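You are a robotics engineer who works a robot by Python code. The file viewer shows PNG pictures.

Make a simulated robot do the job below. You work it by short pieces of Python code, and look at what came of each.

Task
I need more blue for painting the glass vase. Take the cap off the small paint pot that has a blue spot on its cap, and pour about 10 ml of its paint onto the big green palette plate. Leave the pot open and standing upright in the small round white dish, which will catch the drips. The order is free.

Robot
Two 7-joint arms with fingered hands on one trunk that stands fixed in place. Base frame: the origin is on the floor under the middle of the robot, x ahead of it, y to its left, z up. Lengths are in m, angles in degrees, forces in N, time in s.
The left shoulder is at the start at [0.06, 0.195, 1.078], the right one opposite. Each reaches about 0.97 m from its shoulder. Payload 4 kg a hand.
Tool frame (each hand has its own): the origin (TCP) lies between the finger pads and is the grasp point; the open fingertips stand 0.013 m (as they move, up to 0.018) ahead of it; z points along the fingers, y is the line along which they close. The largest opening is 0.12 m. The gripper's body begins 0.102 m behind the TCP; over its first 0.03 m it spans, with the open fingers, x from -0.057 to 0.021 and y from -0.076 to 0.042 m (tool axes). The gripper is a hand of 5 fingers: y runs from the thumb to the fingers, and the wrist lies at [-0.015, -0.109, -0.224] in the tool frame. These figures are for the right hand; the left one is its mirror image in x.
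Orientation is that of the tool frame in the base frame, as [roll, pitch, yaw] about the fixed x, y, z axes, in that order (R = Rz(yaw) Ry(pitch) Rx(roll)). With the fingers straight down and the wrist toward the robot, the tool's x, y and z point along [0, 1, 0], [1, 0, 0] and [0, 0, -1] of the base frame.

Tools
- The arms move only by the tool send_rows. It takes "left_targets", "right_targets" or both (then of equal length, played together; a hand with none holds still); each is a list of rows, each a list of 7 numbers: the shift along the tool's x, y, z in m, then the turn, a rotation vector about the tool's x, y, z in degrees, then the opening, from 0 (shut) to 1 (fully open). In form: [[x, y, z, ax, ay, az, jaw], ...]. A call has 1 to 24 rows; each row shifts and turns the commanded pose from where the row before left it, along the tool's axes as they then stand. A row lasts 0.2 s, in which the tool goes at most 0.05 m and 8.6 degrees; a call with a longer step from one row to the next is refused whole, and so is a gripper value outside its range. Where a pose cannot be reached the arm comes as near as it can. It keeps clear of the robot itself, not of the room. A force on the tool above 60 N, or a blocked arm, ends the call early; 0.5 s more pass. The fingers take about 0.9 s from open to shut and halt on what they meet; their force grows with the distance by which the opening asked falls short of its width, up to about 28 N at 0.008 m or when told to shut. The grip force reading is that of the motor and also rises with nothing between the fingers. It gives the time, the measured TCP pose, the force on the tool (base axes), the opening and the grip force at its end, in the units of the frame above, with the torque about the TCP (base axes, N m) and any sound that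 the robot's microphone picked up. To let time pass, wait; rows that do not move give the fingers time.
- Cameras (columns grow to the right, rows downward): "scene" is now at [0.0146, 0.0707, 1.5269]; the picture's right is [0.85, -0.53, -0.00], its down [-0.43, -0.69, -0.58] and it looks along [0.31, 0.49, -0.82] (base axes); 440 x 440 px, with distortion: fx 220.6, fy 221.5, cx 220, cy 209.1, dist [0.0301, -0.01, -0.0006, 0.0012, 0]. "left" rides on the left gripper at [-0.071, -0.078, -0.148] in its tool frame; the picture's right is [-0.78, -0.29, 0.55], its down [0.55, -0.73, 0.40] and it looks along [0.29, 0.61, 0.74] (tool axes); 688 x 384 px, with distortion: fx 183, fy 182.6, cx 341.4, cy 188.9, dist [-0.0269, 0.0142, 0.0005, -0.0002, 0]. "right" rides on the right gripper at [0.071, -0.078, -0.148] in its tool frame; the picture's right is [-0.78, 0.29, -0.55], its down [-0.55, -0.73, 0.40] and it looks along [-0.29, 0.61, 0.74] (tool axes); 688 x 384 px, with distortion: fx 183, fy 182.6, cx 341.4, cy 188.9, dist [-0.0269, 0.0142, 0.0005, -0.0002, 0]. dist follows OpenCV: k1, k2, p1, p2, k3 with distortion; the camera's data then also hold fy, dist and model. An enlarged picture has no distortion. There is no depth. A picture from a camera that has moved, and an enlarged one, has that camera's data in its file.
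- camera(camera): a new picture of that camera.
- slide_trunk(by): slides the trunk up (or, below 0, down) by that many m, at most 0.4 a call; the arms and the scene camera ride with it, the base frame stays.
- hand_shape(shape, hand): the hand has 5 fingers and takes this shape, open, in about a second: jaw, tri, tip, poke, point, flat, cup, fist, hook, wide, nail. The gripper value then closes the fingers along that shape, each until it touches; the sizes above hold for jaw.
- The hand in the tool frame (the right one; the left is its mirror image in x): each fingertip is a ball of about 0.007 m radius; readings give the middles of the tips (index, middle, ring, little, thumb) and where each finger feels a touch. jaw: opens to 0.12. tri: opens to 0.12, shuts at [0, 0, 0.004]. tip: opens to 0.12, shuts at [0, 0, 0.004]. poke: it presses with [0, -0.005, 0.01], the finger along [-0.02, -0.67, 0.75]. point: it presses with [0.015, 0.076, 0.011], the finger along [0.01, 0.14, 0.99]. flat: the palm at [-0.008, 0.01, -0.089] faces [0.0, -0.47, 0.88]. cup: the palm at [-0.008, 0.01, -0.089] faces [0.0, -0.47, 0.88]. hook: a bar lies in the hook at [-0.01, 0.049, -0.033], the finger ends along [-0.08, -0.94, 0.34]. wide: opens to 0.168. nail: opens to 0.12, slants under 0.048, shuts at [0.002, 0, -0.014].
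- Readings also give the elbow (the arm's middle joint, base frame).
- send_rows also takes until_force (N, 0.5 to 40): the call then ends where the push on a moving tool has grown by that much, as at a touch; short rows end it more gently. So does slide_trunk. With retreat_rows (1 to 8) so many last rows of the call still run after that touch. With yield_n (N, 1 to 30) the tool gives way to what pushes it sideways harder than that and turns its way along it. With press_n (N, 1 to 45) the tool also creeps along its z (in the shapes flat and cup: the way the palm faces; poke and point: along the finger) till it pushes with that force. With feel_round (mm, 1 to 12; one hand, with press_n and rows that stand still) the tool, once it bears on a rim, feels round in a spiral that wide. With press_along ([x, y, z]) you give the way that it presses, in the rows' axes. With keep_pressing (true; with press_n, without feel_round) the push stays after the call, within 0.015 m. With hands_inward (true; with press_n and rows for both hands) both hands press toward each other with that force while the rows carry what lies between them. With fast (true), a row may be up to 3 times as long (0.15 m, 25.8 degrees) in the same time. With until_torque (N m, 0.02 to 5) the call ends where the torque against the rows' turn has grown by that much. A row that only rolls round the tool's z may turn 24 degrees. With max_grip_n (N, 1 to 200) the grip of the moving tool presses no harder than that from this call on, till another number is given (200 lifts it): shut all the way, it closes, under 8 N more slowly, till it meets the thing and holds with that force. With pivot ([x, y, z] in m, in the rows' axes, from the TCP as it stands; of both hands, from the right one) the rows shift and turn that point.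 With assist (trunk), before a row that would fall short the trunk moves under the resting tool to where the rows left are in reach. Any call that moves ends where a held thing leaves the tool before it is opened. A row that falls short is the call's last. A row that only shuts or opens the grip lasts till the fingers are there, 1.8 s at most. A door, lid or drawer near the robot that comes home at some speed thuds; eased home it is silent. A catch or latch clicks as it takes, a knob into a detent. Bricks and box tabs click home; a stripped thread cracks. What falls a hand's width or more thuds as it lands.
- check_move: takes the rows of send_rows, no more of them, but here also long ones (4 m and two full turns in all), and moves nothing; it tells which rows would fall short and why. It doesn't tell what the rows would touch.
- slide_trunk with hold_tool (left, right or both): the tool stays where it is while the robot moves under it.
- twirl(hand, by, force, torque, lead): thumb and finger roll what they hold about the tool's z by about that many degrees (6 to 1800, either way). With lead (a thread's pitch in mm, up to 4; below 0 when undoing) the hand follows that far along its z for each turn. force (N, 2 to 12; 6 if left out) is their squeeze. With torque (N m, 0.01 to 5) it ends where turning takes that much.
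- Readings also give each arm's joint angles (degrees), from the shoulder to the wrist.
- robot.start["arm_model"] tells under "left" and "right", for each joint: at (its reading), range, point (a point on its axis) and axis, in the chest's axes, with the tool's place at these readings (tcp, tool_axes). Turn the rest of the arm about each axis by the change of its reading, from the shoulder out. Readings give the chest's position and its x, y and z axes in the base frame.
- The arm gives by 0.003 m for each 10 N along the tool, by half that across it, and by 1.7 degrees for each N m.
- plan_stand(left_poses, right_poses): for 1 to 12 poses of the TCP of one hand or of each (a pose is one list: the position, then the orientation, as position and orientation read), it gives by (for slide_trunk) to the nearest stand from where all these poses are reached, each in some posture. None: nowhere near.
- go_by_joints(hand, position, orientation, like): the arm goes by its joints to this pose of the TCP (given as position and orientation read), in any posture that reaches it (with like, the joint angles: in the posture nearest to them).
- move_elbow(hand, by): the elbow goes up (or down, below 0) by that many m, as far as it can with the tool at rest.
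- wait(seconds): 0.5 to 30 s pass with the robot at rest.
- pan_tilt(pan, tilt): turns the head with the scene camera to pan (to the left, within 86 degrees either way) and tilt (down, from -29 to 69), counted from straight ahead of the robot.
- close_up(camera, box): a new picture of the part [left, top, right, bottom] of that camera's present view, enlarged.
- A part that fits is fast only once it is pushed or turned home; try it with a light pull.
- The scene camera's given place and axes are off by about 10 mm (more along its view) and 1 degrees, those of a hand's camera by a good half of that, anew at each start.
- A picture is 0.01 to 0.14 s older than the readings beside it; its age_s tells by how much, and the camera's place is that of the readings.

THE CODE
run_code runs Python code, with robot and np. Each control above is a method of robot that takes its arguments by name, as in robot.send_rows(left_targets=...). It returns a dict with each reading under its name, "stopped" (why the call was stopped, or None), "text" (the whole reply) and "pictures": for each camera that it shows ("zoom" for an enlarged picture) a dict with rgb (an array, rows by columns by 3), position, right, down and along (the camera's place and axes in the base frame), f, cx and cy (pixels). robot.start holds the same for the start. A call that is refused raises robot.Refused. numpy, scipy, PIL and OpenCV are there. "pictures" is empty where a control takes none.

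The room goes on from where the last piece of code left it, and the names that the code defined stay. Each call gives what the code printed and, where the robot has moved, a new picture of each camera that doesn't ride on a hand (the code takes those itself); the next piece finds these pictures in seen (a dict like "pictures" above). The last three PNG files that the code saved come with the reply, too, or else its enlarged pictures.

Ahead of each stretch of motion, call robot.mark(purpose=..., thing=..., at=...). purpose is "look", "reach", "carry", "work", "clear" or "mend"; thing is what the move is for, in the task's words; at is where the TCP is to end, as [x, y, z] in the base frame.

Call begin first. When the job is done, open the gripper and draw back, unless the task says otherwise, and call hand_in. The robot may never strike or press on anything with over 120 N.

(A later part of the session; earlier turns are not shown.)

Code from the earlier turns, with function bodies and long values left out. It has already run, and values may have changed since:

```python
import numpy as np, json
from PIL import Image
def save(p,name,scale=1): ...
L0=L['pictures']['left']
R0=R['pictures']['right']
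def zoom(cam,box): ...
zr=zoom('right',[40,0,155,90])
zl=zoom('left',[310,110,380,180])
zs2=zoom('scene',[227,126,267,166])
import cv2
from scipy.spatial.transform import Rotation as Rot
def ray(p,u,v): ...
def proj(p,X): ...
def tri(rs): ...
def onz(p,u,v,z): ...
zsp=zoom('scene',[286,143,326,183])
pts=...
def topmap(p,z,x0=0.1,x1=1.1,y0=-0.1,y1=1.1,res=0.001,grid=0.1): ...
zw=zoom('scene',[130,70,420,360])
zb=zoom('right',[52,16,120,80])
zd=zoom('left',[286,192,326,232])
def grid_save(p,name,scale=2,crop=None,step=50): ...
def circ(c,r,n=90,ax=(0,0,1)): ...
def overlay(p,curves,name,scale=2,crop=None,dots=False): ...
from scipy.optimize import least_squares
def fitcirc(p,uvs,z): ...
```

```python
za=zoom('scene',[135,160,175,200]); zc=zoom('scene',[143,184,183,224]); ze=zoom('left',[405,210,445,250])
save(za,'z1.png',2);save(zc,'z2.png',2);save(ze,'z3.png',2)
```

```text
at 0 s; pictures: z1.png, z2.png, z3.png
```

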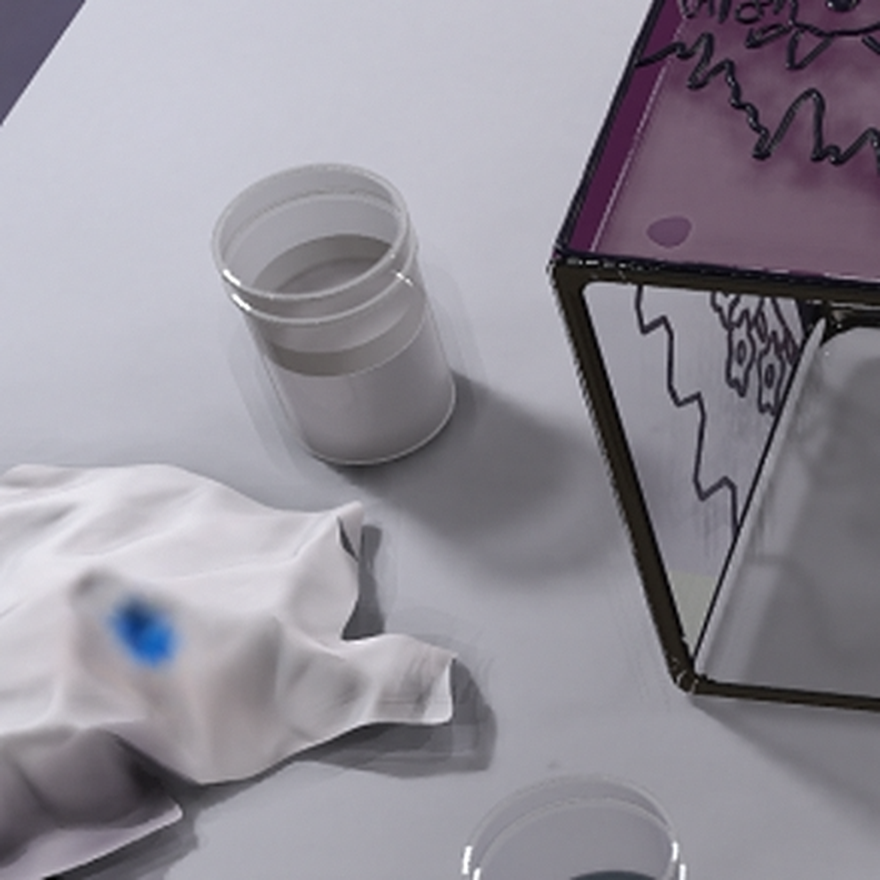

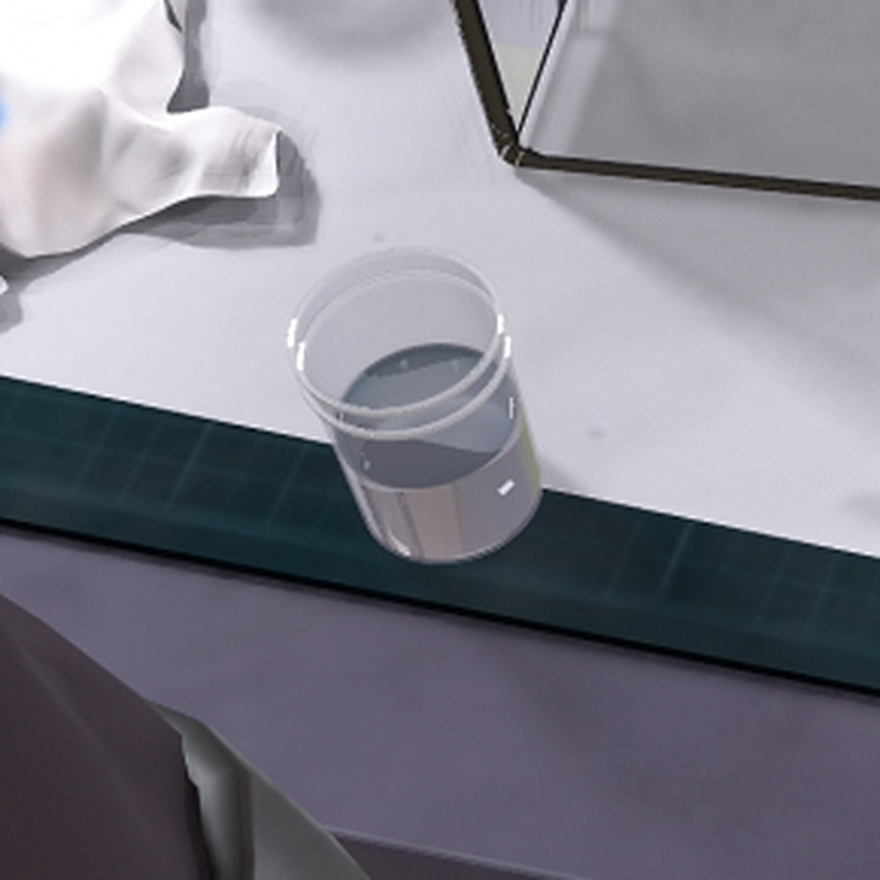

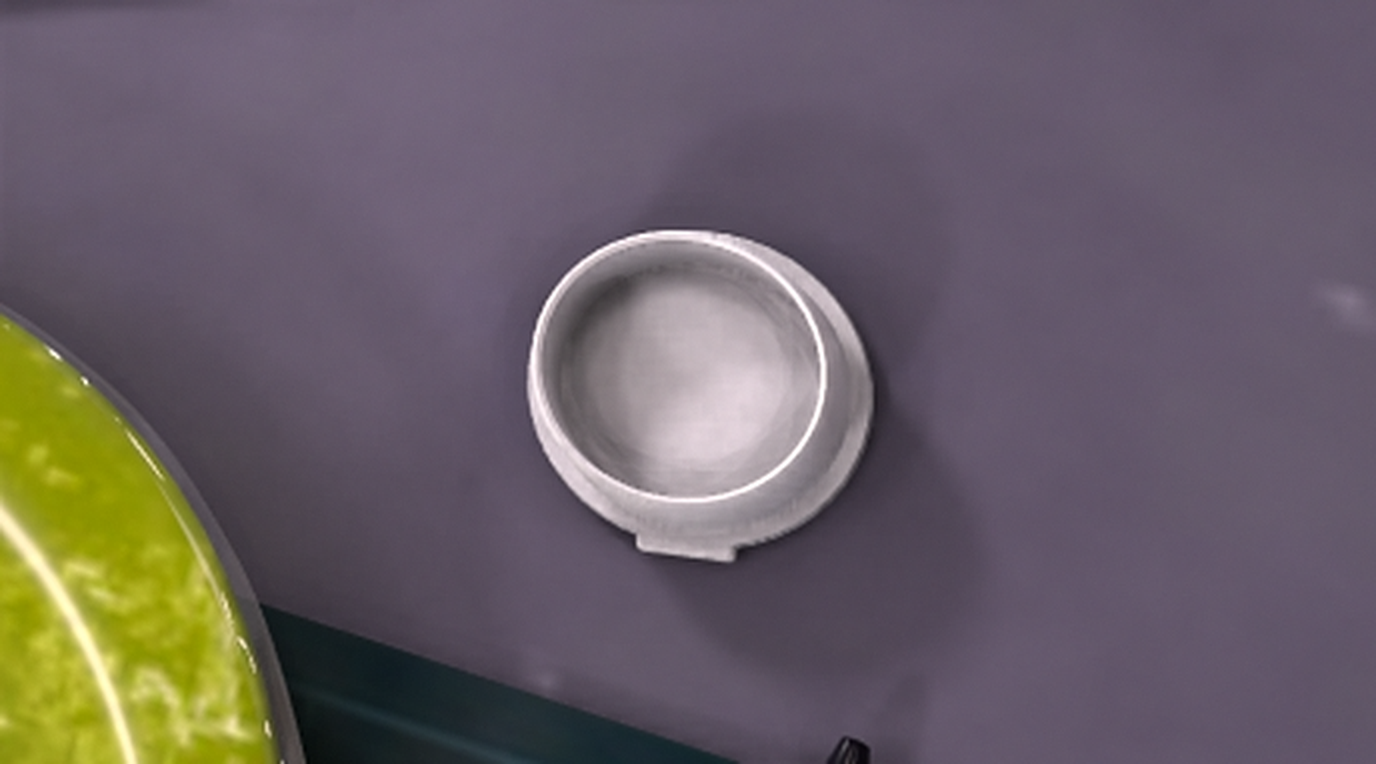

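```python
dS=np.array([(265,425),(287,363),(340,328),(567,343),(613,393),(627,440),(600,496),(533,533),(453,544),(360,529),(293,487)])/2
dL=np.array([(537,303),(590,243),(650,203),(700,194),(750,207),(785,240),(803,290),(807,350),(797,420),(770,480),(755,503)])/2
print('specks',tri([ray(zs2,663/2,541/2),ray(zd,827/2,187/2)]),tri([ray(zs2,576/2,642/2),ray(zd,935/2,293/2)]))
for z in (0.765,0.77): print(z,onz(zs2,663/2,541/2,z),onz(zd,827/2,187/2,z))
for z in (0.785,0.79,0.795,0.80,0.805): print(z,fitcirc(zs2,dS,z)[0],fitcirc(zd,dL,z)[0])
fl=np.array([(528,375),(545,450),(600,515),(770,535),(835,490),(873,400),(850,320),(790,258),(730,234)])/2
sk=np.array([(533,360),(560,285),(620,240),(680,230),(750,250),(805,305),(827,375),(800,450),(745,492),(690,503),(620,490),(560,440)])/2
print('loose flange',fitcirc(ze,fl,0.768))
for z in (0.775,0.78,0.785): print('skirt',z,fitcirc(ze,sk,z))

AM=robot.start['arm_model']
def fk(hand,q,chest=np.array([0.0008,0.0008,1.0765])):
    m=AM[hand];T=np.eye(4);pts=[]
    for i in range(7):
        ax=np.array(m['axis'][i]);p=np.array(m['point'][i])
        pts.append(T[:3,:3]@p+T[:3,3]+chest)
        Rm=Rot.from_rotvec(ax/np.linalg.norm(ax)*np.radians(q[i]-m['at'][i])).as_matrix()
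        A=np.eye(4);A[:3,:3]=Rm;A[:3,3]=p-Rm@p;T=T@A
    P=T[:3,:3]@np.array(m['tcp'])+T[:3,3]+chest
    return P,T[:3,:3]@np.array(m['tool_axes']).T,np.array(pts)
print(fk('left',robot.start['left_joint angles'])[:2])
def RofE(e): return Rot.from_euler('xyz',e,degrees=True).as_matrix()
def EofR(R): return Rot.from_matrix(R).as_euler('xyz',degrees=True)
def Rleft(az,pitch):
    a,p=np.radians([az,pitch])
    z=np.array([np.cos(a)*np.cos(p),np.sin(a)*np.cos(p),-np.sin(p)]);y=np.array([-np.sin(a),np.cos(a),0]);return np.c_[np.cross(y,z),y,z]
def Rdown(azy):
    a=np.radians(azy);y=np.array([np.cos(a),np.sin(a),0]);z=np.array([0,0,-1.]);return np.c_[np.cross(y,z),y,z]
def ik(hand,P,R,q0,chest=np.array([0.0008,0.0008,1.0765]),w=0.0002):
    lo,hi=np.array(AM[hand]['range']).T
    def f(q):
        p,r,_=fk(hand,q,chest)
        return np.r_[(p-P)*10,Rot.from_matrix(r@R.T).as_rotvec()*2,w*(q-q0)]
    s=least_squares(f,np.clip(q0,lo+1,hi-1),bounds=(lo,hi));return s.x,np.linalg.norm(s.fun[:6])
def path_ik(hand,poses,q0,chest=np.array([0.0008,0.0008,1.0765]),n=6):
    q=np.array(q0,float);P0,R0_,_=fk(hand,q,chest)
    for P,R in poses:
        rv=Rot.from_matrix(R0_.T@R).as_rotvec()
        for t in np.linspace(0,1,n+1)[1:]:
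            q,e=ik(hand,P0+(np.array(P)-P0)*t,R0_@Rot.from_rotvec(rv*t).as_matrix(),q,chest)
        pts=fk(hand,q,chest)[2]
        print(np.round(P,3),np.round(q),'err %.3f'%e,'elbow',pts[3].round(2),'wrist',pts[5].round(2))
        P0,R0_=np.array(P),R
    return q
qL=robot.start['left_joint angles'];qR=robot.start['right_joint angles']
q=path_ik('left',[([0.738,0.544,0.80],Rleft(-20,45)),([0.52,0.40,0.88],Rleft(-50,45)),([0.39,0.645,0.85],Rleft(0,45)),([0.39,0.645,0.84],Rleft(0,120)),([0.62,0.78,0.80],Rleft(10,45))],qL)
q=path_ik('right',[([0.52,0.40,0.91],Rdown(100)),([0.50,0.40,0.78],Rdown(70))],qR)
```

```text
specks (array([0.6619, 0.7416, 0.7687]), [np.float64(0.003553024786967009), np.float64(0.003553024786966772)]) (array([0.6255, 0.7257, 0.7664]), [np.float64(0.003844152455017807), np.float64(0.0038441524550180814)])
0.765 [0.6604 0.7422 0.765 ] [0.6699 0.746  0.765 ]
0.77 [0.6562 0.7378 0.77  ] [0.6654 0.7428 0.77  ]
0.785 [0.6252 0.7845 0.0426] [0.6354 0.7858 0.0422]
0.79 [0.6211 0.7797 0.0423] [0.6311 0.7819 0.0417]
0.795 [0.617  0.7749 0.042 ] [0.6269 0.7781 0.0412]
0.8 [0.6128 0.7701 0.0417] [0.6226 0.7743 0.0408]
0.805 [0.6087 0.7653 0.0414] [0.6184 0.7704 0.0403]
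loose flange (array([0.3829, 0.4558, 0.0202]), np.float64(0.0002380265420251458))
skirt 0.775 (array([0.3841, 0.4559, 0.0171]), np.float64(0.00021195501958163818))
skirt 0.78 (array([0.3827, 0.4557, 0.0169]), np.float64(0.00020968569391639769))
skirt 0.785 (array([0.3812, 0.4555, 0.0168]), np.float64(0.00020741636826184656))
(array([0.3249, 0.5039, 1.0938]), array([[ 0.    ,  1.    ,  0.0013],
       [ 1.    , -0.    ,  0.0019],
       [ 0.0019,  0.0013, -1.    ]]))
[0.738 0.544 0.8  ] [ 20.  53. -29.  74. 137.  16. -78.] err 0.000 elbow [0.34 0.37 1.21] wrist [0.54 0.5  0.95]
[0.52 0.4  0.88] [ 18.  22. -33. 117. 106.  40. -87.] err 0.000 elbow [0.21 0.37 1.35] wrist [0.33 0.46 1.03]
[0.39  0.645 0.85 ] [ 32.  25. -46. 120. 140.  42. -93.] err 0.000 elbow [0.19 0.41 1.33] wrist [0.22 0.54 1.  ]
[0.39  0.645 0.84 ] [   4.   46.  -58.   86.  149.  -45. -120.] err 0.000 elbow [0.32 0.32 1.28] wrist [0.49 0.54 1.04]
[0.62 0.78 0.8 ] [ 36.  54. -32.  67. 164.   9. -91.] err 0.000 elbow [0.29 0.44 1.18] wrist [0.47 0.64 0.95]
[0.52 0.4  0.91] [ -16.   79.   56.   72.   90.  -36. -172.] err 1.015 elbow [ 0.39 -0.09  1.16] wrist [0.42 0.25 1.1 ]
[0.5  0.4  0.78] [ -17.   97.   59.   55.   90.  -42. -172.] err 0.120 elbow [ 0.38 -0.05  1.07] wrist [0.46 0.29 1.  ]
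at 0 s; pictures: none, as the robot has not moved
```

```python
robot.mark(purpose='reach',thing='small paint pot with the blue spot',at=[0.738,0.544,0.80])
r=robot.hand_shape(shape='tri',hand='left')
print(r['text'])
save(robot.camera(camera='left')['pictures']['left'],'z1.png',2)
save(zoom('scene',[185,80,275,170]),'z2.png',2)
```

```text
time: 0.9
left_position: [0.3257, 0.5046, 1.0923]
left_orientation: [-179.9, 0.1, 90.1]
left_contact_force: [-0.3, -0.3, 0.9]
left_wrist_torque: [0.0, -0.06, 0.0]
left_finger_gap: 0.1198
left_gripper_force: 0.0
left_shape: tri
left_fingertips: [[-0.0091, 0.067, 0.0053], [0.0093, 0.0674, 0.0052], [0.0239, -0.0108, -0.0591], [0.0384, -0.0122, -0.0682], [0.0005, -0.0667, 0.0011]]
left_joint angles: [5.8, -27.2, -23.4, 119.9, -9.0, 44.1, -33.5]
left_elbow: [-0.0732, 0.3117, 1.3888]
right_position: [0.5593, 0.0768, 1.05]
right_orientation: [-179.9, 0.1, 90.0]
right_contact_force: [-0.1, -0.2, -0.4]
right_wrist_torque: [0.0, -0.02, 0.01]
right_finger_gap: 0.1195
right_gripper_force: 0.1
right_shape: jaw
right_fingertips: [[0.0062, 0.0674, 0.0051], [-0.0109, 0.0664, 0.0053], [-0.0272, 0.0686, -0.0004], [-0.0425, 0.0689, -0.018], [0.0002, -0.0676, 0.002]]
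right_joint angles: [-25.6, 28.9, 10.7, 92.8, 123.6, -49.7, -117.9]
right_elbow: [0.2427, -0.2065, 1.3809]
trunk travel left (down, up): [-0.5, 0.09]
chest position: [0.0007, 0.0008, 1.0765]
chest axes: [[1.0, 0.0, -0.0009], [0.0, 1.0, -0.0011], [0.0009, 0.0011, 1.0]]
head pan, tilt: [58.0, 54.5]
at 1 s; pictures: scene, z1.png, z2.png
```

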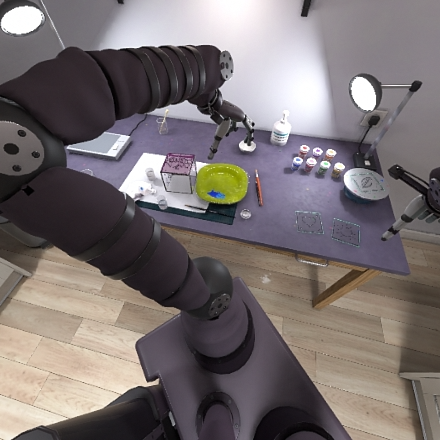

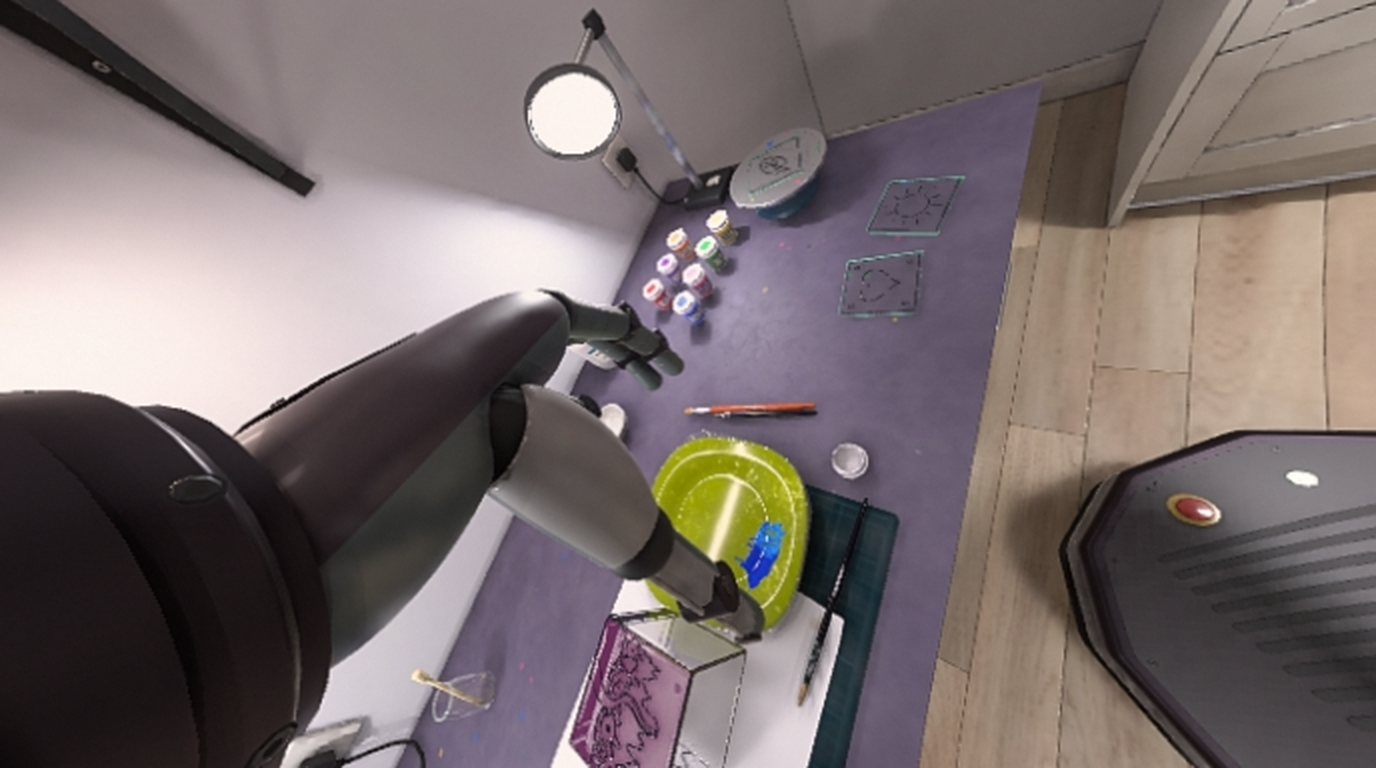

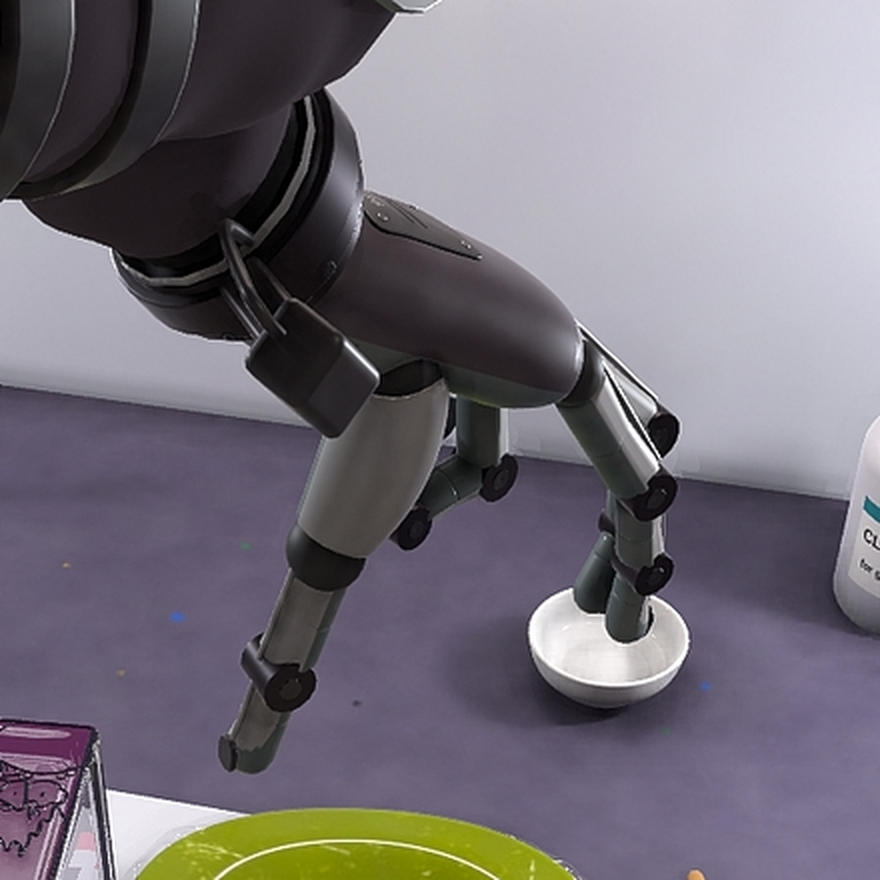

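```python
zh=zoom('scene',[185,80,275,170])
PL=np.array(r['left_position']);RL=RofE(r['left_orientation'])
def ontool(p,u,v,x,P=PL,R=RL):
    o,d=ray(p,u,v);o=R.T@(o-P);d=R.T@d
    return o+d*(x-o[0])/d[0]
off=ontool(zh,628/2,620/2,-0.009)-np.array([-0.009,0.067,0.0053])
print('off',off, ontool(zh,250/2,750/2,0.0))
for k,(u,v,x) in dict(iMCP=(582,385,-0.010),iPIP=(643,487,-0.009),iPIPdisc=(657,494,-0.017),iDIP=(640,565,-0.009),iDIPdisc=(655,572,-0.016),itip=(628,620,-0.009),mPIPdisc=(663,430,0.001),tbase=(410,378,0),tmid=(375,460,0),tmid_in=(437,470,0),tmid_out=(312,450,0),tMCP=(325,562,0),tIP=(277,675,0),tIPdisc=(292,690,-0.008),ttip=(250,750,0),rPIPdisc=(499,478,0.017),rDIPdisc=(413,528,0.017),palm_low=(530,405,-0.012),palm_low2=(460,395,-0.015),palm_top=(570,315,-0.005),back=(480,250,-0.005),cam=(320,375,-0.071),cam1=(380,378,-0.071),cam2=(332,438,-0.071),cam3=(247,362,-0.071),cam4=(292,298,-0.071)).items():
    print(k,(ontool(zh,u/2,v/2,x)-off).round(3))
```

```text
off [-0.     -0.0073 -0.0007] [ 0.     -0.0731  0.0024]
iMCP [-0.01   0.038 -0.086]
iPIP [-0.009  0.066 -0.043]
iPIPdisc [-0.017  0.065 -0.046]
iDIP [-0.009  0.069 -0.015]
iDIPdisc [-0.016  0.069 -0.016]
itip [-0.009  0.067  0.005]
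mPIPdisc [ 0.001  0.08  -0.052]
tbase [-0.    -0.012 -0.1  ]
tmid [ 0.    -0.023 -0.079]
tmid_in [ 0.    -0.002 -0.069]
tmid_out [ 0.    -0.043 -0.09 ]
tMCP [ 0.    -0.039 -0.053]
tIP [ 0.    -0.056 -0.02 ]
tIPdisc [-0.008 -0.056 -0.02 ]
ttip [ 0.    -0.066  0.003]
rPIPdisc [ 0.017  0.032 -0.043]
rDIPdisc [ 0.017  0.002 -0.038]
palm_low [-0.012  0.019 -0.088]
palm_low2 [-0.015 -0.006 -0.101]
palm_top [-0.005  0.036 -0.105]
back [-0.005  0.005 -0.133]
cam [-0.071 -0.084 -0.163]
cam1 [-0.071 -0.068 -0.157]
cam2 [-0.071 -0.081 -0.147]
cam3 [-0.071 -0.102 -0.172]
cam4 [-0.071 -0.09  -0.183]
at 1 s; pictures: 024_zoom.png
```

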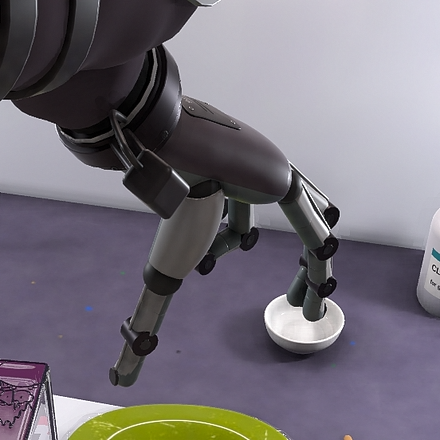

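```python
zd2=zoom('scene',[232,131,262,161])
im=np.array(zd2['rgb']).astype(float)
g=np.clip((im-170)*3.2,0,255).astype(np.uint8)
Image.fromarray(np.hstack([im.astype(np.uint8),g])).resize((1760,880),Image.BICUBIC).save('z1.png')
zd3=zoom('left',[291,197,321,227])
im=np.array(zd3['rgb']).astype(float)
g=np.clip((im-150)*2.8,0,255).astype(np.uint8)
Image.fromarray(g).resize((1376,764),Image.BICUBIC).save('z2.png')
print({k:v for k,v in zd2.items() if k!='rgb'})
```

```text
{'position': array([0.0145, 0.0707, 1.5269]), 'right': array([ 0.8484, -0.5294, -0.0002]), 'down': array([-0.4316, -0.6916, -0.5791]), 'along': array([ 0.3064,  0.4914, -0.8152]), 'f': 3242.0, 'cx': -175.4, 'cy': 1139.8, 'age_s': 0.116}
at 1 s; pictures: z1.png, z2.png
```

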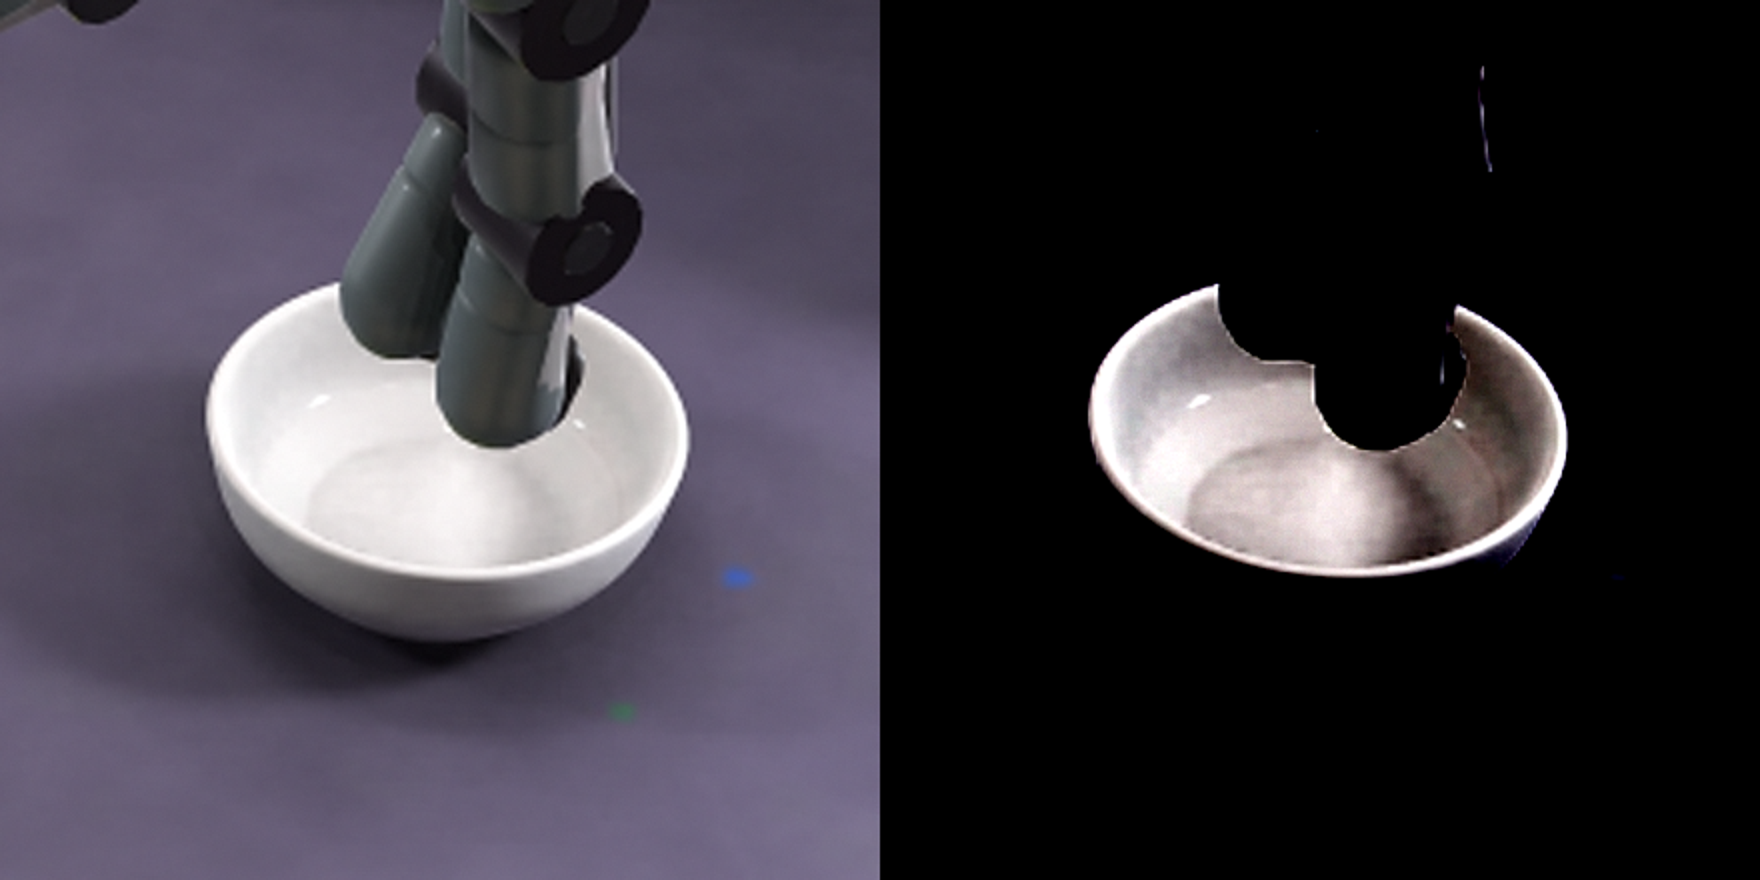

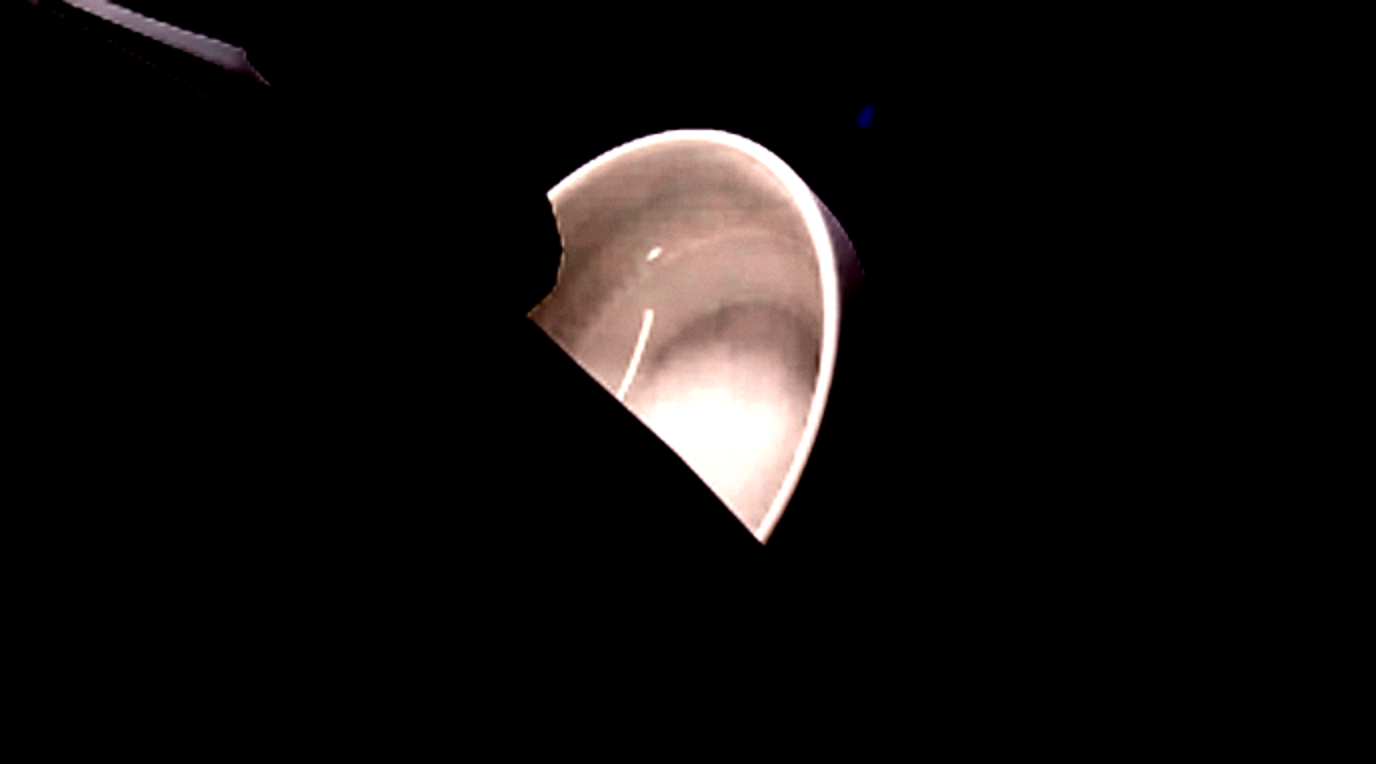

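```python
rimS=np.array([(207,420),(235,347),(290,303),(335,285),(580,308),(640,347),(680,400),(688,440),(660,512),(570,565),(470,580),(370,567),(280,525),(225,472)])/2
flS=np.array([(307,515),(322,477),(360,450),(410,438),(500,447),(545,475),(568,515),(565,550)])/2
print('rim',fitcirc(zd2,rimS,0.795))
for z in (0.765,0.768,0.771,0.774,0.777): print(z,fitcirc(zd2,flS,z))
c=fitcirc(zd2,rimS,0.795)[0]
a=overlay(zd2,[circ([c[0],c[1],0.795],c[2]),circ([c[0],c[1],0.769],0.022),circ([c[0],c[1],0.765],0.022),circ([c[0],c[1],0.775],0.033)],'z1.png')
# capsule model, left hand (x mirrored for right); g = half distance of tip centres
def caps(g,hand='left',mid=True):
    s=1 if hand=='left' else -1
    t=(0.067-g)/(0.067-0.0245)
    L=lambda a,b:np.array(a)+(np.array(b)-np.array(a))*t
    iM=np.array([-0.010,0.036,-0.088]);iP=L([-0.009,0.066,-0.043],[-0.009,0.048,-0.036]);iD=L([-0.009,0.069,-0.015],[-0.009,0.036,-0.012]);iT=np.array([-0.009,g,0.005])
    mM=np.array([0.009,0.040,-0.085]);mP=L([0.009,0.076,-0.047],[0.009,0.058,-0.035]);mD=L([0.009,0.076,-0.014],[0.009,0.040,-0.009]);mT=np.array([0.009,g,0.005])
    tB=np.array([0,-0.012,-0.1]);tM=L([0,-0.039,-0.053],[0,-0.03,-0.052]);tI=L([0,-0.056,-0.02],[0,-0.03,-0.018]);tT=np.array([0,-g,0.003])
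    C={'i1':(iM,iP,.009),'i2':(iP,iD,.008),'i3':(iD,iT,.007),'t1':(tB,tM,.015),'t2':(tM,tI,.009),'t3':(tI,tT,.008),
       'r1':([.024,.036,-.088],[.024,.030,-.045],.008),'r2':([.024,.030,-.045],[.024,.002,-.04],.008),'l1':([.042,.033,-.093],[.04,.025,-.055],.008),'l2':([.04,.025,-.055],[.04,.002,-.053],.008),
       'p1':([-.006,.028,-.1],[-.006,-.03,-.14],.017),'p2':([.015,.03,-.1],[.015,-.03,-.14],.017),'p3':([.04,.028,-.103],[.04,-.03,-.14],.017),
       'w':([.015,-.05,-.15],[.015,-.109,-.224],.05),'cam':([-.071,-.078,-.153],[-.071,-.095,-.175],.02)}
    if mid: C.update({'m1':(mM,mP,.009),'m2':(mP,mD,.008),'m3':(mD,mT,.007)})
    else: C.update({'m1':(mM,[.009,.034,-.04],.009),'m2':([.009,.034,-.04],[.009,.002,-.036],.008)})
    return {k:(np.array(a)*[s,1,1],np.array(b)*[s,1,1],r) for k,(a,b,r) in C.items()}
def pts(C,P,R):
    out=[];names=[]
    for k,(a,b,r) in C.items():
        for t in np.linspace(0,1,12): out.append([*(P+R@(a+(b-a)*t)),r]);names.append(k)
    return np.array(out),names
def clear(A,B):
    D=np.linalg.norm(A[0][:,None,:3]-B[0][None,:,:3],axis=2)-A[0][:,None,3]-B[0][None,:,3]
    i,j=np.unravel_index(D.argmin(),D.shape);return round(D.min()*1000,1),A[1][i],B[1][j]
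def leftpose(p,hi,az=0,roll=0):
    R=Rleft(az,p)@Rot.from_euler('z',roll,degrees=True).as_matrix()
    c=R@np.array([0,0,0.004]);it=R@np.array([-0.009,0.0245,0.005])
    return np.array([-c[0],-c[1],hi-it[2]]),R
def dishclear(A,depth=0.025):
    prof=np.array([(0.022,0),(0.028,0.004),(0.034,0.012),(0.038,0.02),(0.039,depth-0.001),(0.0405,depth),(0.042,depth-0.001)])
    prof=np.vstack([np.linspace(prof[i],prof[i+1],8) for i in range(len(prof)-1)])
    q=np.c_[np.hypot(A[0][:,0],A[0][:,1]),A[0][:,2]]
    D=np.linalg.norm(q[:,None]-prof[None],axis=2).min(1)-A[0][:,3]
    return round(D.min()*1000,1),A[1][D.argmin()]
for hi in (0.038,0.043):
  for p in (20,30,35,40,45,50):
    P,R=leftpose(p,hi);A=pts(caps(0.0245),P,R)
    print('hi',hi,'pitch',p,'dish',dishclear(pts(caps(0.027),P,R)))
    for mid in (True,False):
      print('    ',mid,[(d,)+clear(A,pts(caps(0.031,'right',mid),np.array([0,0,0.055])+(0 if mid else -Rdown(d)[:,0]*0.004),Rdown(d))) for d in (150,165,180,195,210)])
```

```text
rim (array([0.6168, 0.7742, 0.0413]), np.float64(0.0007911661297408876))
0.765 (array([0.6244, 0.7821, 0.0234]), np.float64(0.00037745301438788653))
0.768 (array([0.622 , 0.7793, 0.0233]), np.float64(0.00037596678378650633))
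0.771 (array([0.6196, 0.7765, 0.0232]), np.float64(0.00037448055326273766))
0.774 (array([0.6172, 0.7737, 0.0231]), np.float64(0.0003729943226652016))
0.777 (array([0.6148, 0.7709, 0.023 ]), np.float64(0.0003715080921201548))
hi 0.038 pitch 20 dish (np.float64(-6.9), 'm3')
     True [(150, np.float64(1.8), 'i2', 'm3'), (165, np.float64(9.0), 'i1', 'm2'), (180, np.float64(6.5), 't1', 'i3'), (195, np.float64(0.4), 't2', 'i3'), (210, np.float64(-2.9), 't2', 'i3')]
     False [(150, np.float64(14.9), 'i1', 'i2'), (165, np.float64(17.2), 't1', 'i3'), (180, np.float64(9.5), 't1', 'i3'), (195, np.float64(3.4), 't2', 'i3'), (210, np.float64(-1.3), 't2', 'i3')]
hi 0.038 pitch 30 dish (np.float64(-4.4), 'm3')
     True [(150, np.float64(-3.2), 'i1', 'm2'), (165, np.float64(2.6), 'i1', 'm1'), (180, np.float64(0.3), 't1', 'i2'), (195, np.float64(-5.2), 't1', 'i2'), (210, np.float64(-7.3), 't1', 'm2')]
     False [(150, np.float64(9.7), 'i1', 'i2'), (165, np.float64(11.2), 'r2', 'i3'), (180, np.float64(3.7), 't1', 'i2'), (195, np.float64(-3.2), 't1', 'i2'), (210, np.float64(-4.9), 't2', 'i3')]
hi 0.038 pitch 35 dish (np.float64(-3.0), 'm3')
     True [(150, np.float64(-7.0), 'i1', 'm2'), (165, np.float64(-2.2), 'i1', 'm1'), (180, np.float64(-2.2), 't1', 'i2'), (195, np.float64(-8.7), 't1', 'i2'), (210, np.float64(-11.7), 't1', 'm2')]
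     False [(150, np.float64(5.2), 'i1', 'i1'), (165, np.float64(7.8), 'r2', 'i3'), (180, np.float64(1.1), 't1', 'i2'), (195, np.float64(-6.3), 't1', 'i2'), (210, np.float64(-8.6), 't1', 'i2')]
hi 0.038 pitch 40 dish (np.float64(-1.6), 'm3')
     True [(150, np.float64(-12.0), 'i1', 'm1'), (165, np.float64(-4.2), 'i1', 'm1'), (180, np.float64(-5.8), 't1', 'i1'), (195, np.float64(-11.9), 't1', 'i2'), (210, np.float64(-16.8), 't1', 'm2')]
     False [(150, np.float64(1.7), 'i1', 'i1'), (165, np.float64(4.8), 'r2', 'i3'), (180, np.float64(-3.1), 't1', 'i1'), (195, np.float64(-9.7), 't1', 'i2'), (210, np.float64(-12.8), 't1', 'i2')]
hi 0.038 pitch 45 dish (np.float64(-0.2), 'm3')
     True [(150, np.float64(-15.3), 'i1', 'm1'), (165, np.float64(-6.3), 'p1', 'm1'), (180, np.float64(-10.5), 't1', 'i1'), (195, np.float64(-15.8), 't1', 'i2'), (210, np.float64(-22.2), 't1', 'm2')]
     False [(150, np.float64(0.4), 'i1', 'i1'), (165, np.float64(1.5), 'r2', 'i3'), (180, np.float64(-7.1), 't1', 'i1'), (195, np.float64(-14.5), 't1', 'i1'), (210, np.float64(-16.9), 't1', 'i2')]
hi 0.038 pitch 50 dish (np.float64(1.1), 'm3')
     True [(150, np.float64(-15.2), 'i1', 'm1'), (165, np.float64(-10.0), 'p1', 'm1'), (180, np.float64(-12.4), 't1', 'i1'), (195, np.float64(-20.7), 't1', 'i1'), (210, np.float64(-21.0), 't1', 'i2')]
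     False [(150, np.float64(-2.7), 'p1', 'i1'), (165, np.float64(-2.0), 'r2', 'i3'), (180, np.float64(-9.0), 't1', 'i1'), (195, np.float64(-19.5), 't1', 'i1'), (210, np.float64(-20.8), 't1', 'i2')]
hi 0.043 pitch 20 dish (np.float64(-2.3), 'm3')
     True [(150, np.float64(0.6), 'i1', 'm2'), (165, np.float64(7.5), 'i1', 'm2'), (180, np.float64(4.5), 't1', 'i2'), (195, np.float64(-1.9), 't2', 'i3'), (210, np.float64(-6.6), 't2', 'i3')]
     False [(150, np.float64(13.4), 'i1', 'i2'), (165, np.float64(14.1), 'r2', 'i3'), (180, np.float64(7.6), 't1', 'i2'), (195, np.float64(1.4), 't1', 'i2'), (210, np.float64(-4.3), 't2', 'i3')]
hi 0.043 pitch 30 dish (np.float64(0.3), 'm3')
     True [(150, np.float64(-5.3), 'i1', 'm2'), (165, np.float64(0.3), 'i1', 'm1'), (180, np.float64(-0.7), 't1', 'i2'), (195, np.float64(-7.1), 't1', 'i2'), (210, np.float64(-9.7), 't1', 'm2')]
     False [(150, np.float64(7.5), 'i1', 'i1'), (165, np.float64(8.0), 'r2', 'i3'), (180, np.float64(2.7), 't1', 'i2'), (195, np.float64(-4.9), 't1', 'i2'), (210, np.float64(-6.7), 't2', 'i3')]
hi 0.043 pitch 35 dish (np.float64(1.5), 'm3')
     True [(150, np.float64(-9.4), 'i1', 'm2'), (165, np.float64(-3.1), 'i1', 'm1'), (180, np.float64(-3.3), 't1', 'i2'), (195, np.float64(-10.2), 't1', 'i2'), (210, np.float64(-14.1), 't1', 'm2')]
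     False [(150, np.float64(3.7), 'i1', 'i1'), (165, np.float64(5.3), 'r2', 'i3'), (180, np.float64(0.0), 't1', 'i1'), (195, np.float64(-7.7), 't1', 'i2'), (210, np.float64(-10.4), 't1', 'i2')]
hi 0.043 pitch 40 dish (np.float64(2.9), 'm3')
     True [(150, np.float64(-15.1), 'i1', 'm1'), (165, np.float64(-3.5), 'i1', 'm1'), (180, np.float64(-7.5), 't1', 'i1'), (195, np.float64(-13.3), 't1', 'i2'), (210, np.float64(-19.0), 't1', 'm2')]
     False [(150, np.float64(1.6), 'i1', 'i1'), (165, np.float64(2.4), 'r2', 'i3'), (180, np.float64(-4.4), 't1', 'i1'), (195, np.float64(-11.2), 't1', 'i2'), (210, np.float64(-14.6), 't1', 'i2')]
hi 0.043 pitch 45 dish (np.float64(4.1), 'm3')
     True [(150, np.float64(-14.5), 'i1', 'm1'), (165, np.float64(-4.4), 'p1', 'm1'), (180, np.float64(-10.5), 't1', 'i1'), (195, np.float64(-17.8), 't1', 'i1'), (210, np.float64(-21.7), 't1', 'm1')]
     False [(150, np.float64(1.4), 'i1', 'i1'), (165, np.float64(-0.8), 'r2', 'i3'), (180, np.float64(-6.8), 't1', 'i1'), (195, np.float64(-16.5), 't1', 'i1'), (210, np.float64(-18.6), 't1', 'i2')]
hi 0.043 pitch 50 dish (np.float64(5.3), 'm3')
     True [(150, np.float64(-13.9), 'i1', 'm1'), (165, np.float64(-8.1), 'p1', 'm1'), (180, np.float64(-12.0), 't1', 'i1'), (195, np.float64(-21.2), 't1', 'i1'), (210, np.float64(-22.8), 't1', 'm1')]
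     False [(150, np.float64(-2.2), 'r2', 'i2'), (165, np.float64(-4.4), 'r2', 'i3'), (180, np.float64(-8.4), 't1', 'i1'), (195, np.float64(-18.5), 't1', 'i1'), (210, np.float64(-21.8), 't1', 'i2')]
at 1 s; pictures: z1.png
```

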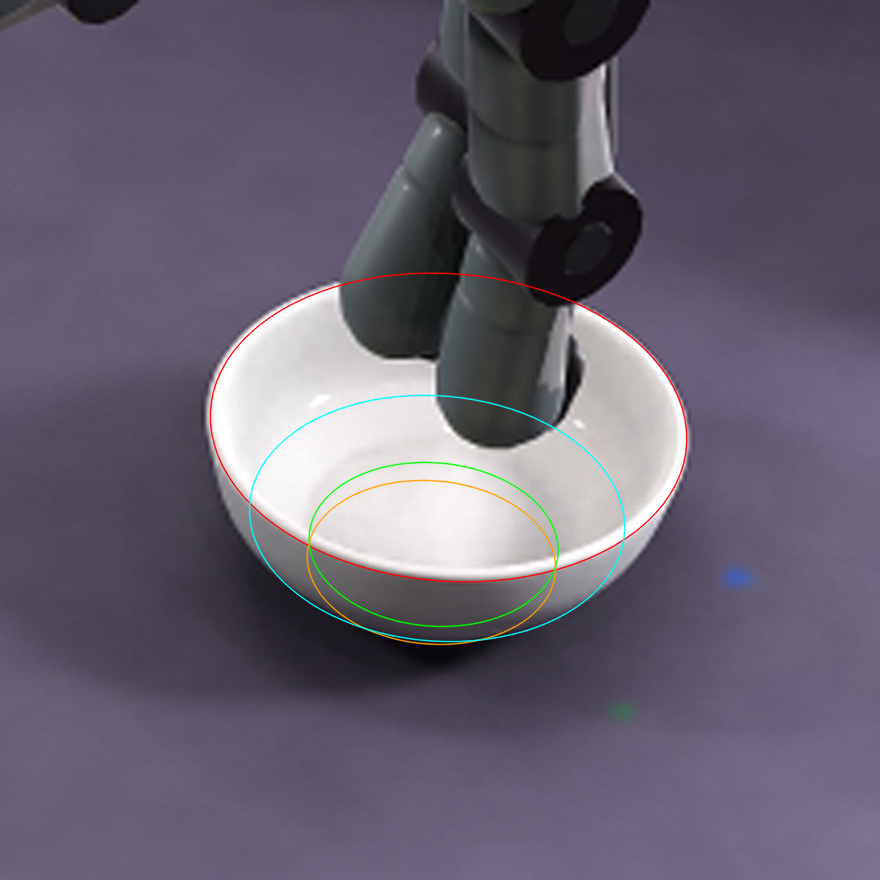

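```python
def rel(P0,R0,P1,R1,jaw):
    return [*(R0.T@(np.array(P1)-P0)),*np.degrees(Rot.from_matrix(R0.T@R1).as_rotvec()),jaw]
def rows_of(P0,R0,poses):
    out=[]
    for P,R,j in poses:
        out.append([float(x) for x in rel(P0,R0,P,R,j)]);P0,R0=np.array(P),R
    return out
def pose(r,h): return np.array(r[h+'_position']),RofE(r[h+'_orientation'])
PL,RL=pose(r,'left');PR,RR=pose(r,'right')
for azg,azu,azp,azd in ((-25,-80,-30,-10),(-35,-90,0,0)):
    seq=[([0.66,0.58,0.86],Rleft(azg,25),.6),([0.738,0.544,0.80],Rleft(azg,25),.6),([0.70,0.54,0.87],Rleft(azg,25),.6),([0.50,0.36,0.88],Rleft(azu,25),.6),([0.39,0.645,0.85],Rleft(azp,25),.6),([0.39,0.645,0.83],Rleft(azp,95),.6),([0.39,0.645,0.85],Rleft(azp,25),.6),([0.62,0.78,0.81],Rleft(azd,25),.6)]
    c=robot.check_move(left_targets=rows_of(PL,RL,seq));print(c['text'])
    path_ik('left',[(a,b) for a,b,_ in seq],qL)
for az in (70,80,90):
    seq=[([0.50,0.36,0.95],Rdown(az),.6),([0.50,0.36,0.90],Rdown(az),.6),([0.45,0.35,0.78],Rdown(az-20),.6)]
    c=robot.check_move(right_targets=rows_of(PR,RR,seq));print(c['text'])
    path_ik('right',[(a,b) for a,b,_ in seq],qR)
```

```text
every row is in reach
left fingertips at the last pose, as now bent (base frame): [[0.64, 0.844, 0.819], [0.633, 0.845, 0.803], [0.556, 0.78, 0.816], [0.541, 0.781, 0.806], [0.609, 0.713, 0.812]]
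[0.66 0.58 0.86] [ -93.  -62. -111.   92.   11.  -15.  -13.] err 0.000 elbow [0.11 0.54 1.12] wrist [0.42 0.57 0.94]
[0.738 0.544 0.8  ] [-106.  -72. -115.   79.    8.  -18.  -15.] err 0.000 elbow [0.19 0.52 1.06] wrist [0.5  0.53 0.88]
[0.7  0.54 0.87] [-100.  -61. -113.   91.   15.  -20.  -14.] err 0.000 elbow [0.15 0.53 1.12] wrist [0.46 0.53 0.95]
[0.5  0.36 0.88] [ -80.  -58. -104.  109.    2.   31.  -23.] err 0.000 elbow [0.04 0.54 1.14] wrist [0.36 0.55 0.96]
[0.39  0.645 0.85 ] [-51. -65. -98. 103.  10.  14. -26.] err 0.000 elbow [-0.11  0.5   1.12] wrist [0.15 0.66 0.93]
[0.39  0.645 0.83 ] [ -97.  -25. -140.  102.   86.  -31. -102.] err 0.000 elbow [0.1  0.46 1.3 ] wrist [0.34 0.55 1.05]
[0.39  0.645 0.85 ] [ -48.  -84.  -96.  101.  138.  -17. -172.] err 0.187 elbow [-0.14  0.48  1.01] wrist [0.16 0.65 0.95]
[0.62 0.78 0.81] [ -90.  -84. -107.   57.  138.    1. -157.] err 0.057 elbow [0.1  0.53 0.98] wrist [0.4 0.7 0.9]
every row is in reach
left fingertips at the last pose, as now bent (base frame): [[0.629, 0.846, 0.819], [0.621, 0.846, 0.803], [0.557, 0.768, 0.816], [0.542, 0.767, 0.806], [0.621, 0.712, 0.812]]
[0.66 0.58 0.86] [ -94.  -62. -112.   85.    6.    0.  -11.] err 0.000 elbow [0.12 0.54 1.11] wrist [0.43 0.61 0.94]
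[0.738 0.544 0.8  ] [-108.  -72. -117.   72.    2.   -2.  -11.] err 0.000 elbow [0.19 0.52 1.06] wrist [0.5  0.57 0.88]
[0.7  0.54 0.87] [-101.  -60. -115.   85.    8.   -5.   -9.] err 0.000 elbow [0.15 0.53 1.13] wrist [0.47 0.57 0.95]
[0.5  0.36 0.88] [ -86.  -59. -106.  101.   -2.   43.  -23.] err 0.000 elbow [0.07 0.54 1.13] wrist [0.39 0.57 0.96]
[0.39  0.645 0.85 ] [-46. -76. -90. 124.  11. -33. -27.] err 0.000 elbow [-0.15  0.48  1.06] wrist [0.18 0.54 0.93]
[0.39  0.645 0.83 ] [ -87.  -43. -113.   97.   76.  -71.  -83.] err 0.000 elbow [0.08 0.52 1.22] wrist [0.39 0.54 1.05]
[0.39  0.645 0.85 ] [-45. -84. -86. 123.  19. -32. -41.] err 0.000 elbow [-0.16  0.47  1.02] wrist [0.18 0.54 0.93]
[0.62 0.78 0.81] [-90. -80. -96.  66.  26. -19. -44.] err 0.000 elbow [0.1  0.54 1.01] wrist [0.41 0.67 0.89]
right hand would fall short: row 1, 2 (row 1: joint 7 at its end (1 is at the shoulder); short by 0.016 m and 4.0 degrees; another posture of the arm reaches the last pose; with assist the robot looks for a place from which the rows are in reach)
right fingertips at the last pose, as now bent (base frame): [[0.488, 0.404, 0.776], [0.501, 0.393, 0.776], [0.515, 0.383, 0.781], [0.527, 0.374, 0.799], [0.406, 0.297, 0.779]]
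[0.5  0.36 0.95] [ -12.   86.   74.   64.   90.  -59. -172.] err 0.109 elbow [ 0.4  -0.1   1.13] wrist [0.46 0.25 1.17]
[0.5  0.36 0.9 ] [ -11.   88.   70.   65.   90.  -54. -172.] err 0.085 elbow [ 0.4  -0.1   1.11] wrist [0.47 0.25 1.12]
[0.45 0.35 0.78] [ -12.   90.   59.   77.   69.  -52. -131.] err 0.000 elbow [ 0.4  -0.09  1.09] wrist [0.39 0.26 1.  ]
right hand would fall short: row 1, 2, 3 (row 1: joint 7 at its end (1 is at the shoulder); short by 0.051 m and 13.0 degrees; another posture of the arm reaches the last pose; with assist the robot looks for a place from which the rows are in reach)
right fingertips at the last pose, as now bent (base frame): [[0.478, 0.41, 0.776], [0.492, 0.401, 0.776], [0.508, 0.394, 0.781], [0.521, 0.387, 0.799], [0.416, 0.291, 0.779]]
[0.5  0.36 0.95] [ -11.   84.   72.   69.   90.  -55. -172.] err 0.392 elbow [ 0.4  -0.11  1.14] wrist [0.45 0.24 1.16]
[0.5  0.36 0.9 ] [ -10.   85.   66.   70.   90.  -50. -172.] err 0.363 elbow [ 0.4  -0.11  1.12] wrist [0.45 0.24 1.12]
[0.45 0.35 0.78] [ -11.   91.   58.   75.   76.  -47. -146.] err 0.000 elbow [ 0.4  -0.1   1.09] wrist [0.41 0.25 1.  ]
right hand would fall short: row 1, 2, 3 (row 1: joint 7 at its end (1 is at the shoulder); short by 0.081 m and 24.0 degrees; another posture of the arm reaches the last pose; with assist the robot looks for a place from which the rows are in reach)
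right fingertips at the last pose, as now bent (base frame): [[0.467, 0.414, 0.776], [0.483, 0.408, 0.776], [0.499, 0.403, 0.781], [0.513, 0.399, 0.799], [0.427, 0.286, 0.779]]
[0.5  0.36 0.95] [ -10.   81.   68.   74.   90.  -50. -172.] err 0.674 elbow [ 0.4  -0.12  1.15] wrist [0.43 0.23 1.16]
[0.5  0.36 0.9 ] [ -10.   82.   62.   75.   90.  -44. -172.] err 0.639 elbow [ 0.4  -0.12  1.14] wrist [0.43 0.23 1.11]
[0.45 0.35 0.78] [  -9.   91.   58.   73.   86.  -43. -163.] err 0.000 elbow [ 0.4  -0.1   1.08] wrist [0.43 0.24 1.  ]
at 1 s; pictures: scene
```

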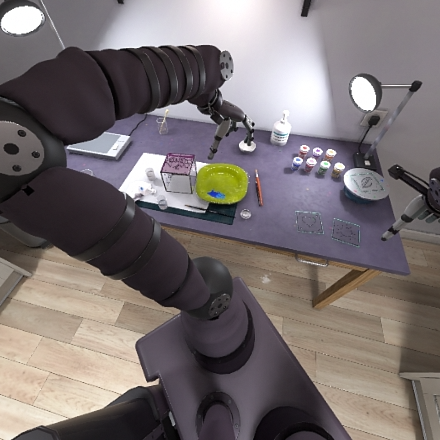

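```python
for loc in ([0.50,0.36],[0.45,0.36],[0.42,0.30],[0.50,0.42],[0.55,0.30],[0.45,0.44]):
    res=[]
    for az in (55,62,69,76):
        c=robot.check_move(right_targets=rows_of(PR,RR,[([*loc,0.97],Rdown(az),.6),([*loc,0.88],Rdown(az),.6)]))
        res.append((az,c['text'].startswith('every')))
    resl=[]
    for az in (-95,-105,-115,-125):
        seq=[([0.66,0.58,0.86],Rleft(-35,25),.6),([0.738,0.544,0.80],Rleft(-35,25),.6),([0.70,0.54,0.87],Rleft(-35,25),.6),([*loc,0.86],Rleft(az,25),.6)]
        c=robot.check_move(left_targets=rows_of(PL,RL,seq));resl.append((az,c['text'].startswith('every')))
    print(loc,res,resl)
q=path_ik('left',[([0.738,0.544,0.80],Rleft(-35,25)),([0.50,0.38,0.86],Rleft(-110,25))],qL)
q=path_ik('right',[([0.50,0.38,0.88],Rdown(57))],qR)
print(c.keys())
```

```text
[0.5, 0.36] [(55, True), (62, True), (69, False), (76, False)] [(-95, True), (-105, True), (-115, True), (-125, True)]
[0.45, 0.36] [(55, True), (62, True), (69, True), (76, False)] [(-95, True), (-105, True), (-115, True), (-125, True)]
[0.42, 0.3] [(55, True), (62, True), (69, True), (76, True)] [(-95, True), (-105, True), (-115, True), (-125, True)]
[0.5, 0.42] [(55, True), (62, True), (69, False), (76, False)] [(-95, True), (-105, True), (-115, True), (-125, True)]
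[0.55, 0.3] [(55, True), (62, False), (69, False), (76, False)] [(-95, True), (-105, True), (-115, True), (-125, True)]
[0.45, 0.44] [(55, True), (62, True), (69, False), (76, False)] [(-95, True), (-105, True), (-115, True), (-125, True)]
[0.738 0.544 0.8  ] [ 36.  60. -17.  62. 115.  41. -62.] err 0.000 elbow [0.31 0.43 1.14] wrist [0.5  0.57 0.88]
[0.5  0.38 0.86] [ 30.  54. -25.  67.  65.  95. -64.] err 0.000 elbow [0.32 0.41 1.19] wrist [0.47 0.61 0.94]
[0.5  0.38 0.88] [ -29.   73.   29.   62.  125.  -34. -164.] err 0.000 elbow [ 0.35 -0.04  1.21] wrist [0.45 0.28 1.1 ]
dict_keys(['stopped', 'text', 'every row is in reach', 'left fingertips at the last pose, as now bent (base frame)', 'pictures'])
at 1 s; pictures: scene
```

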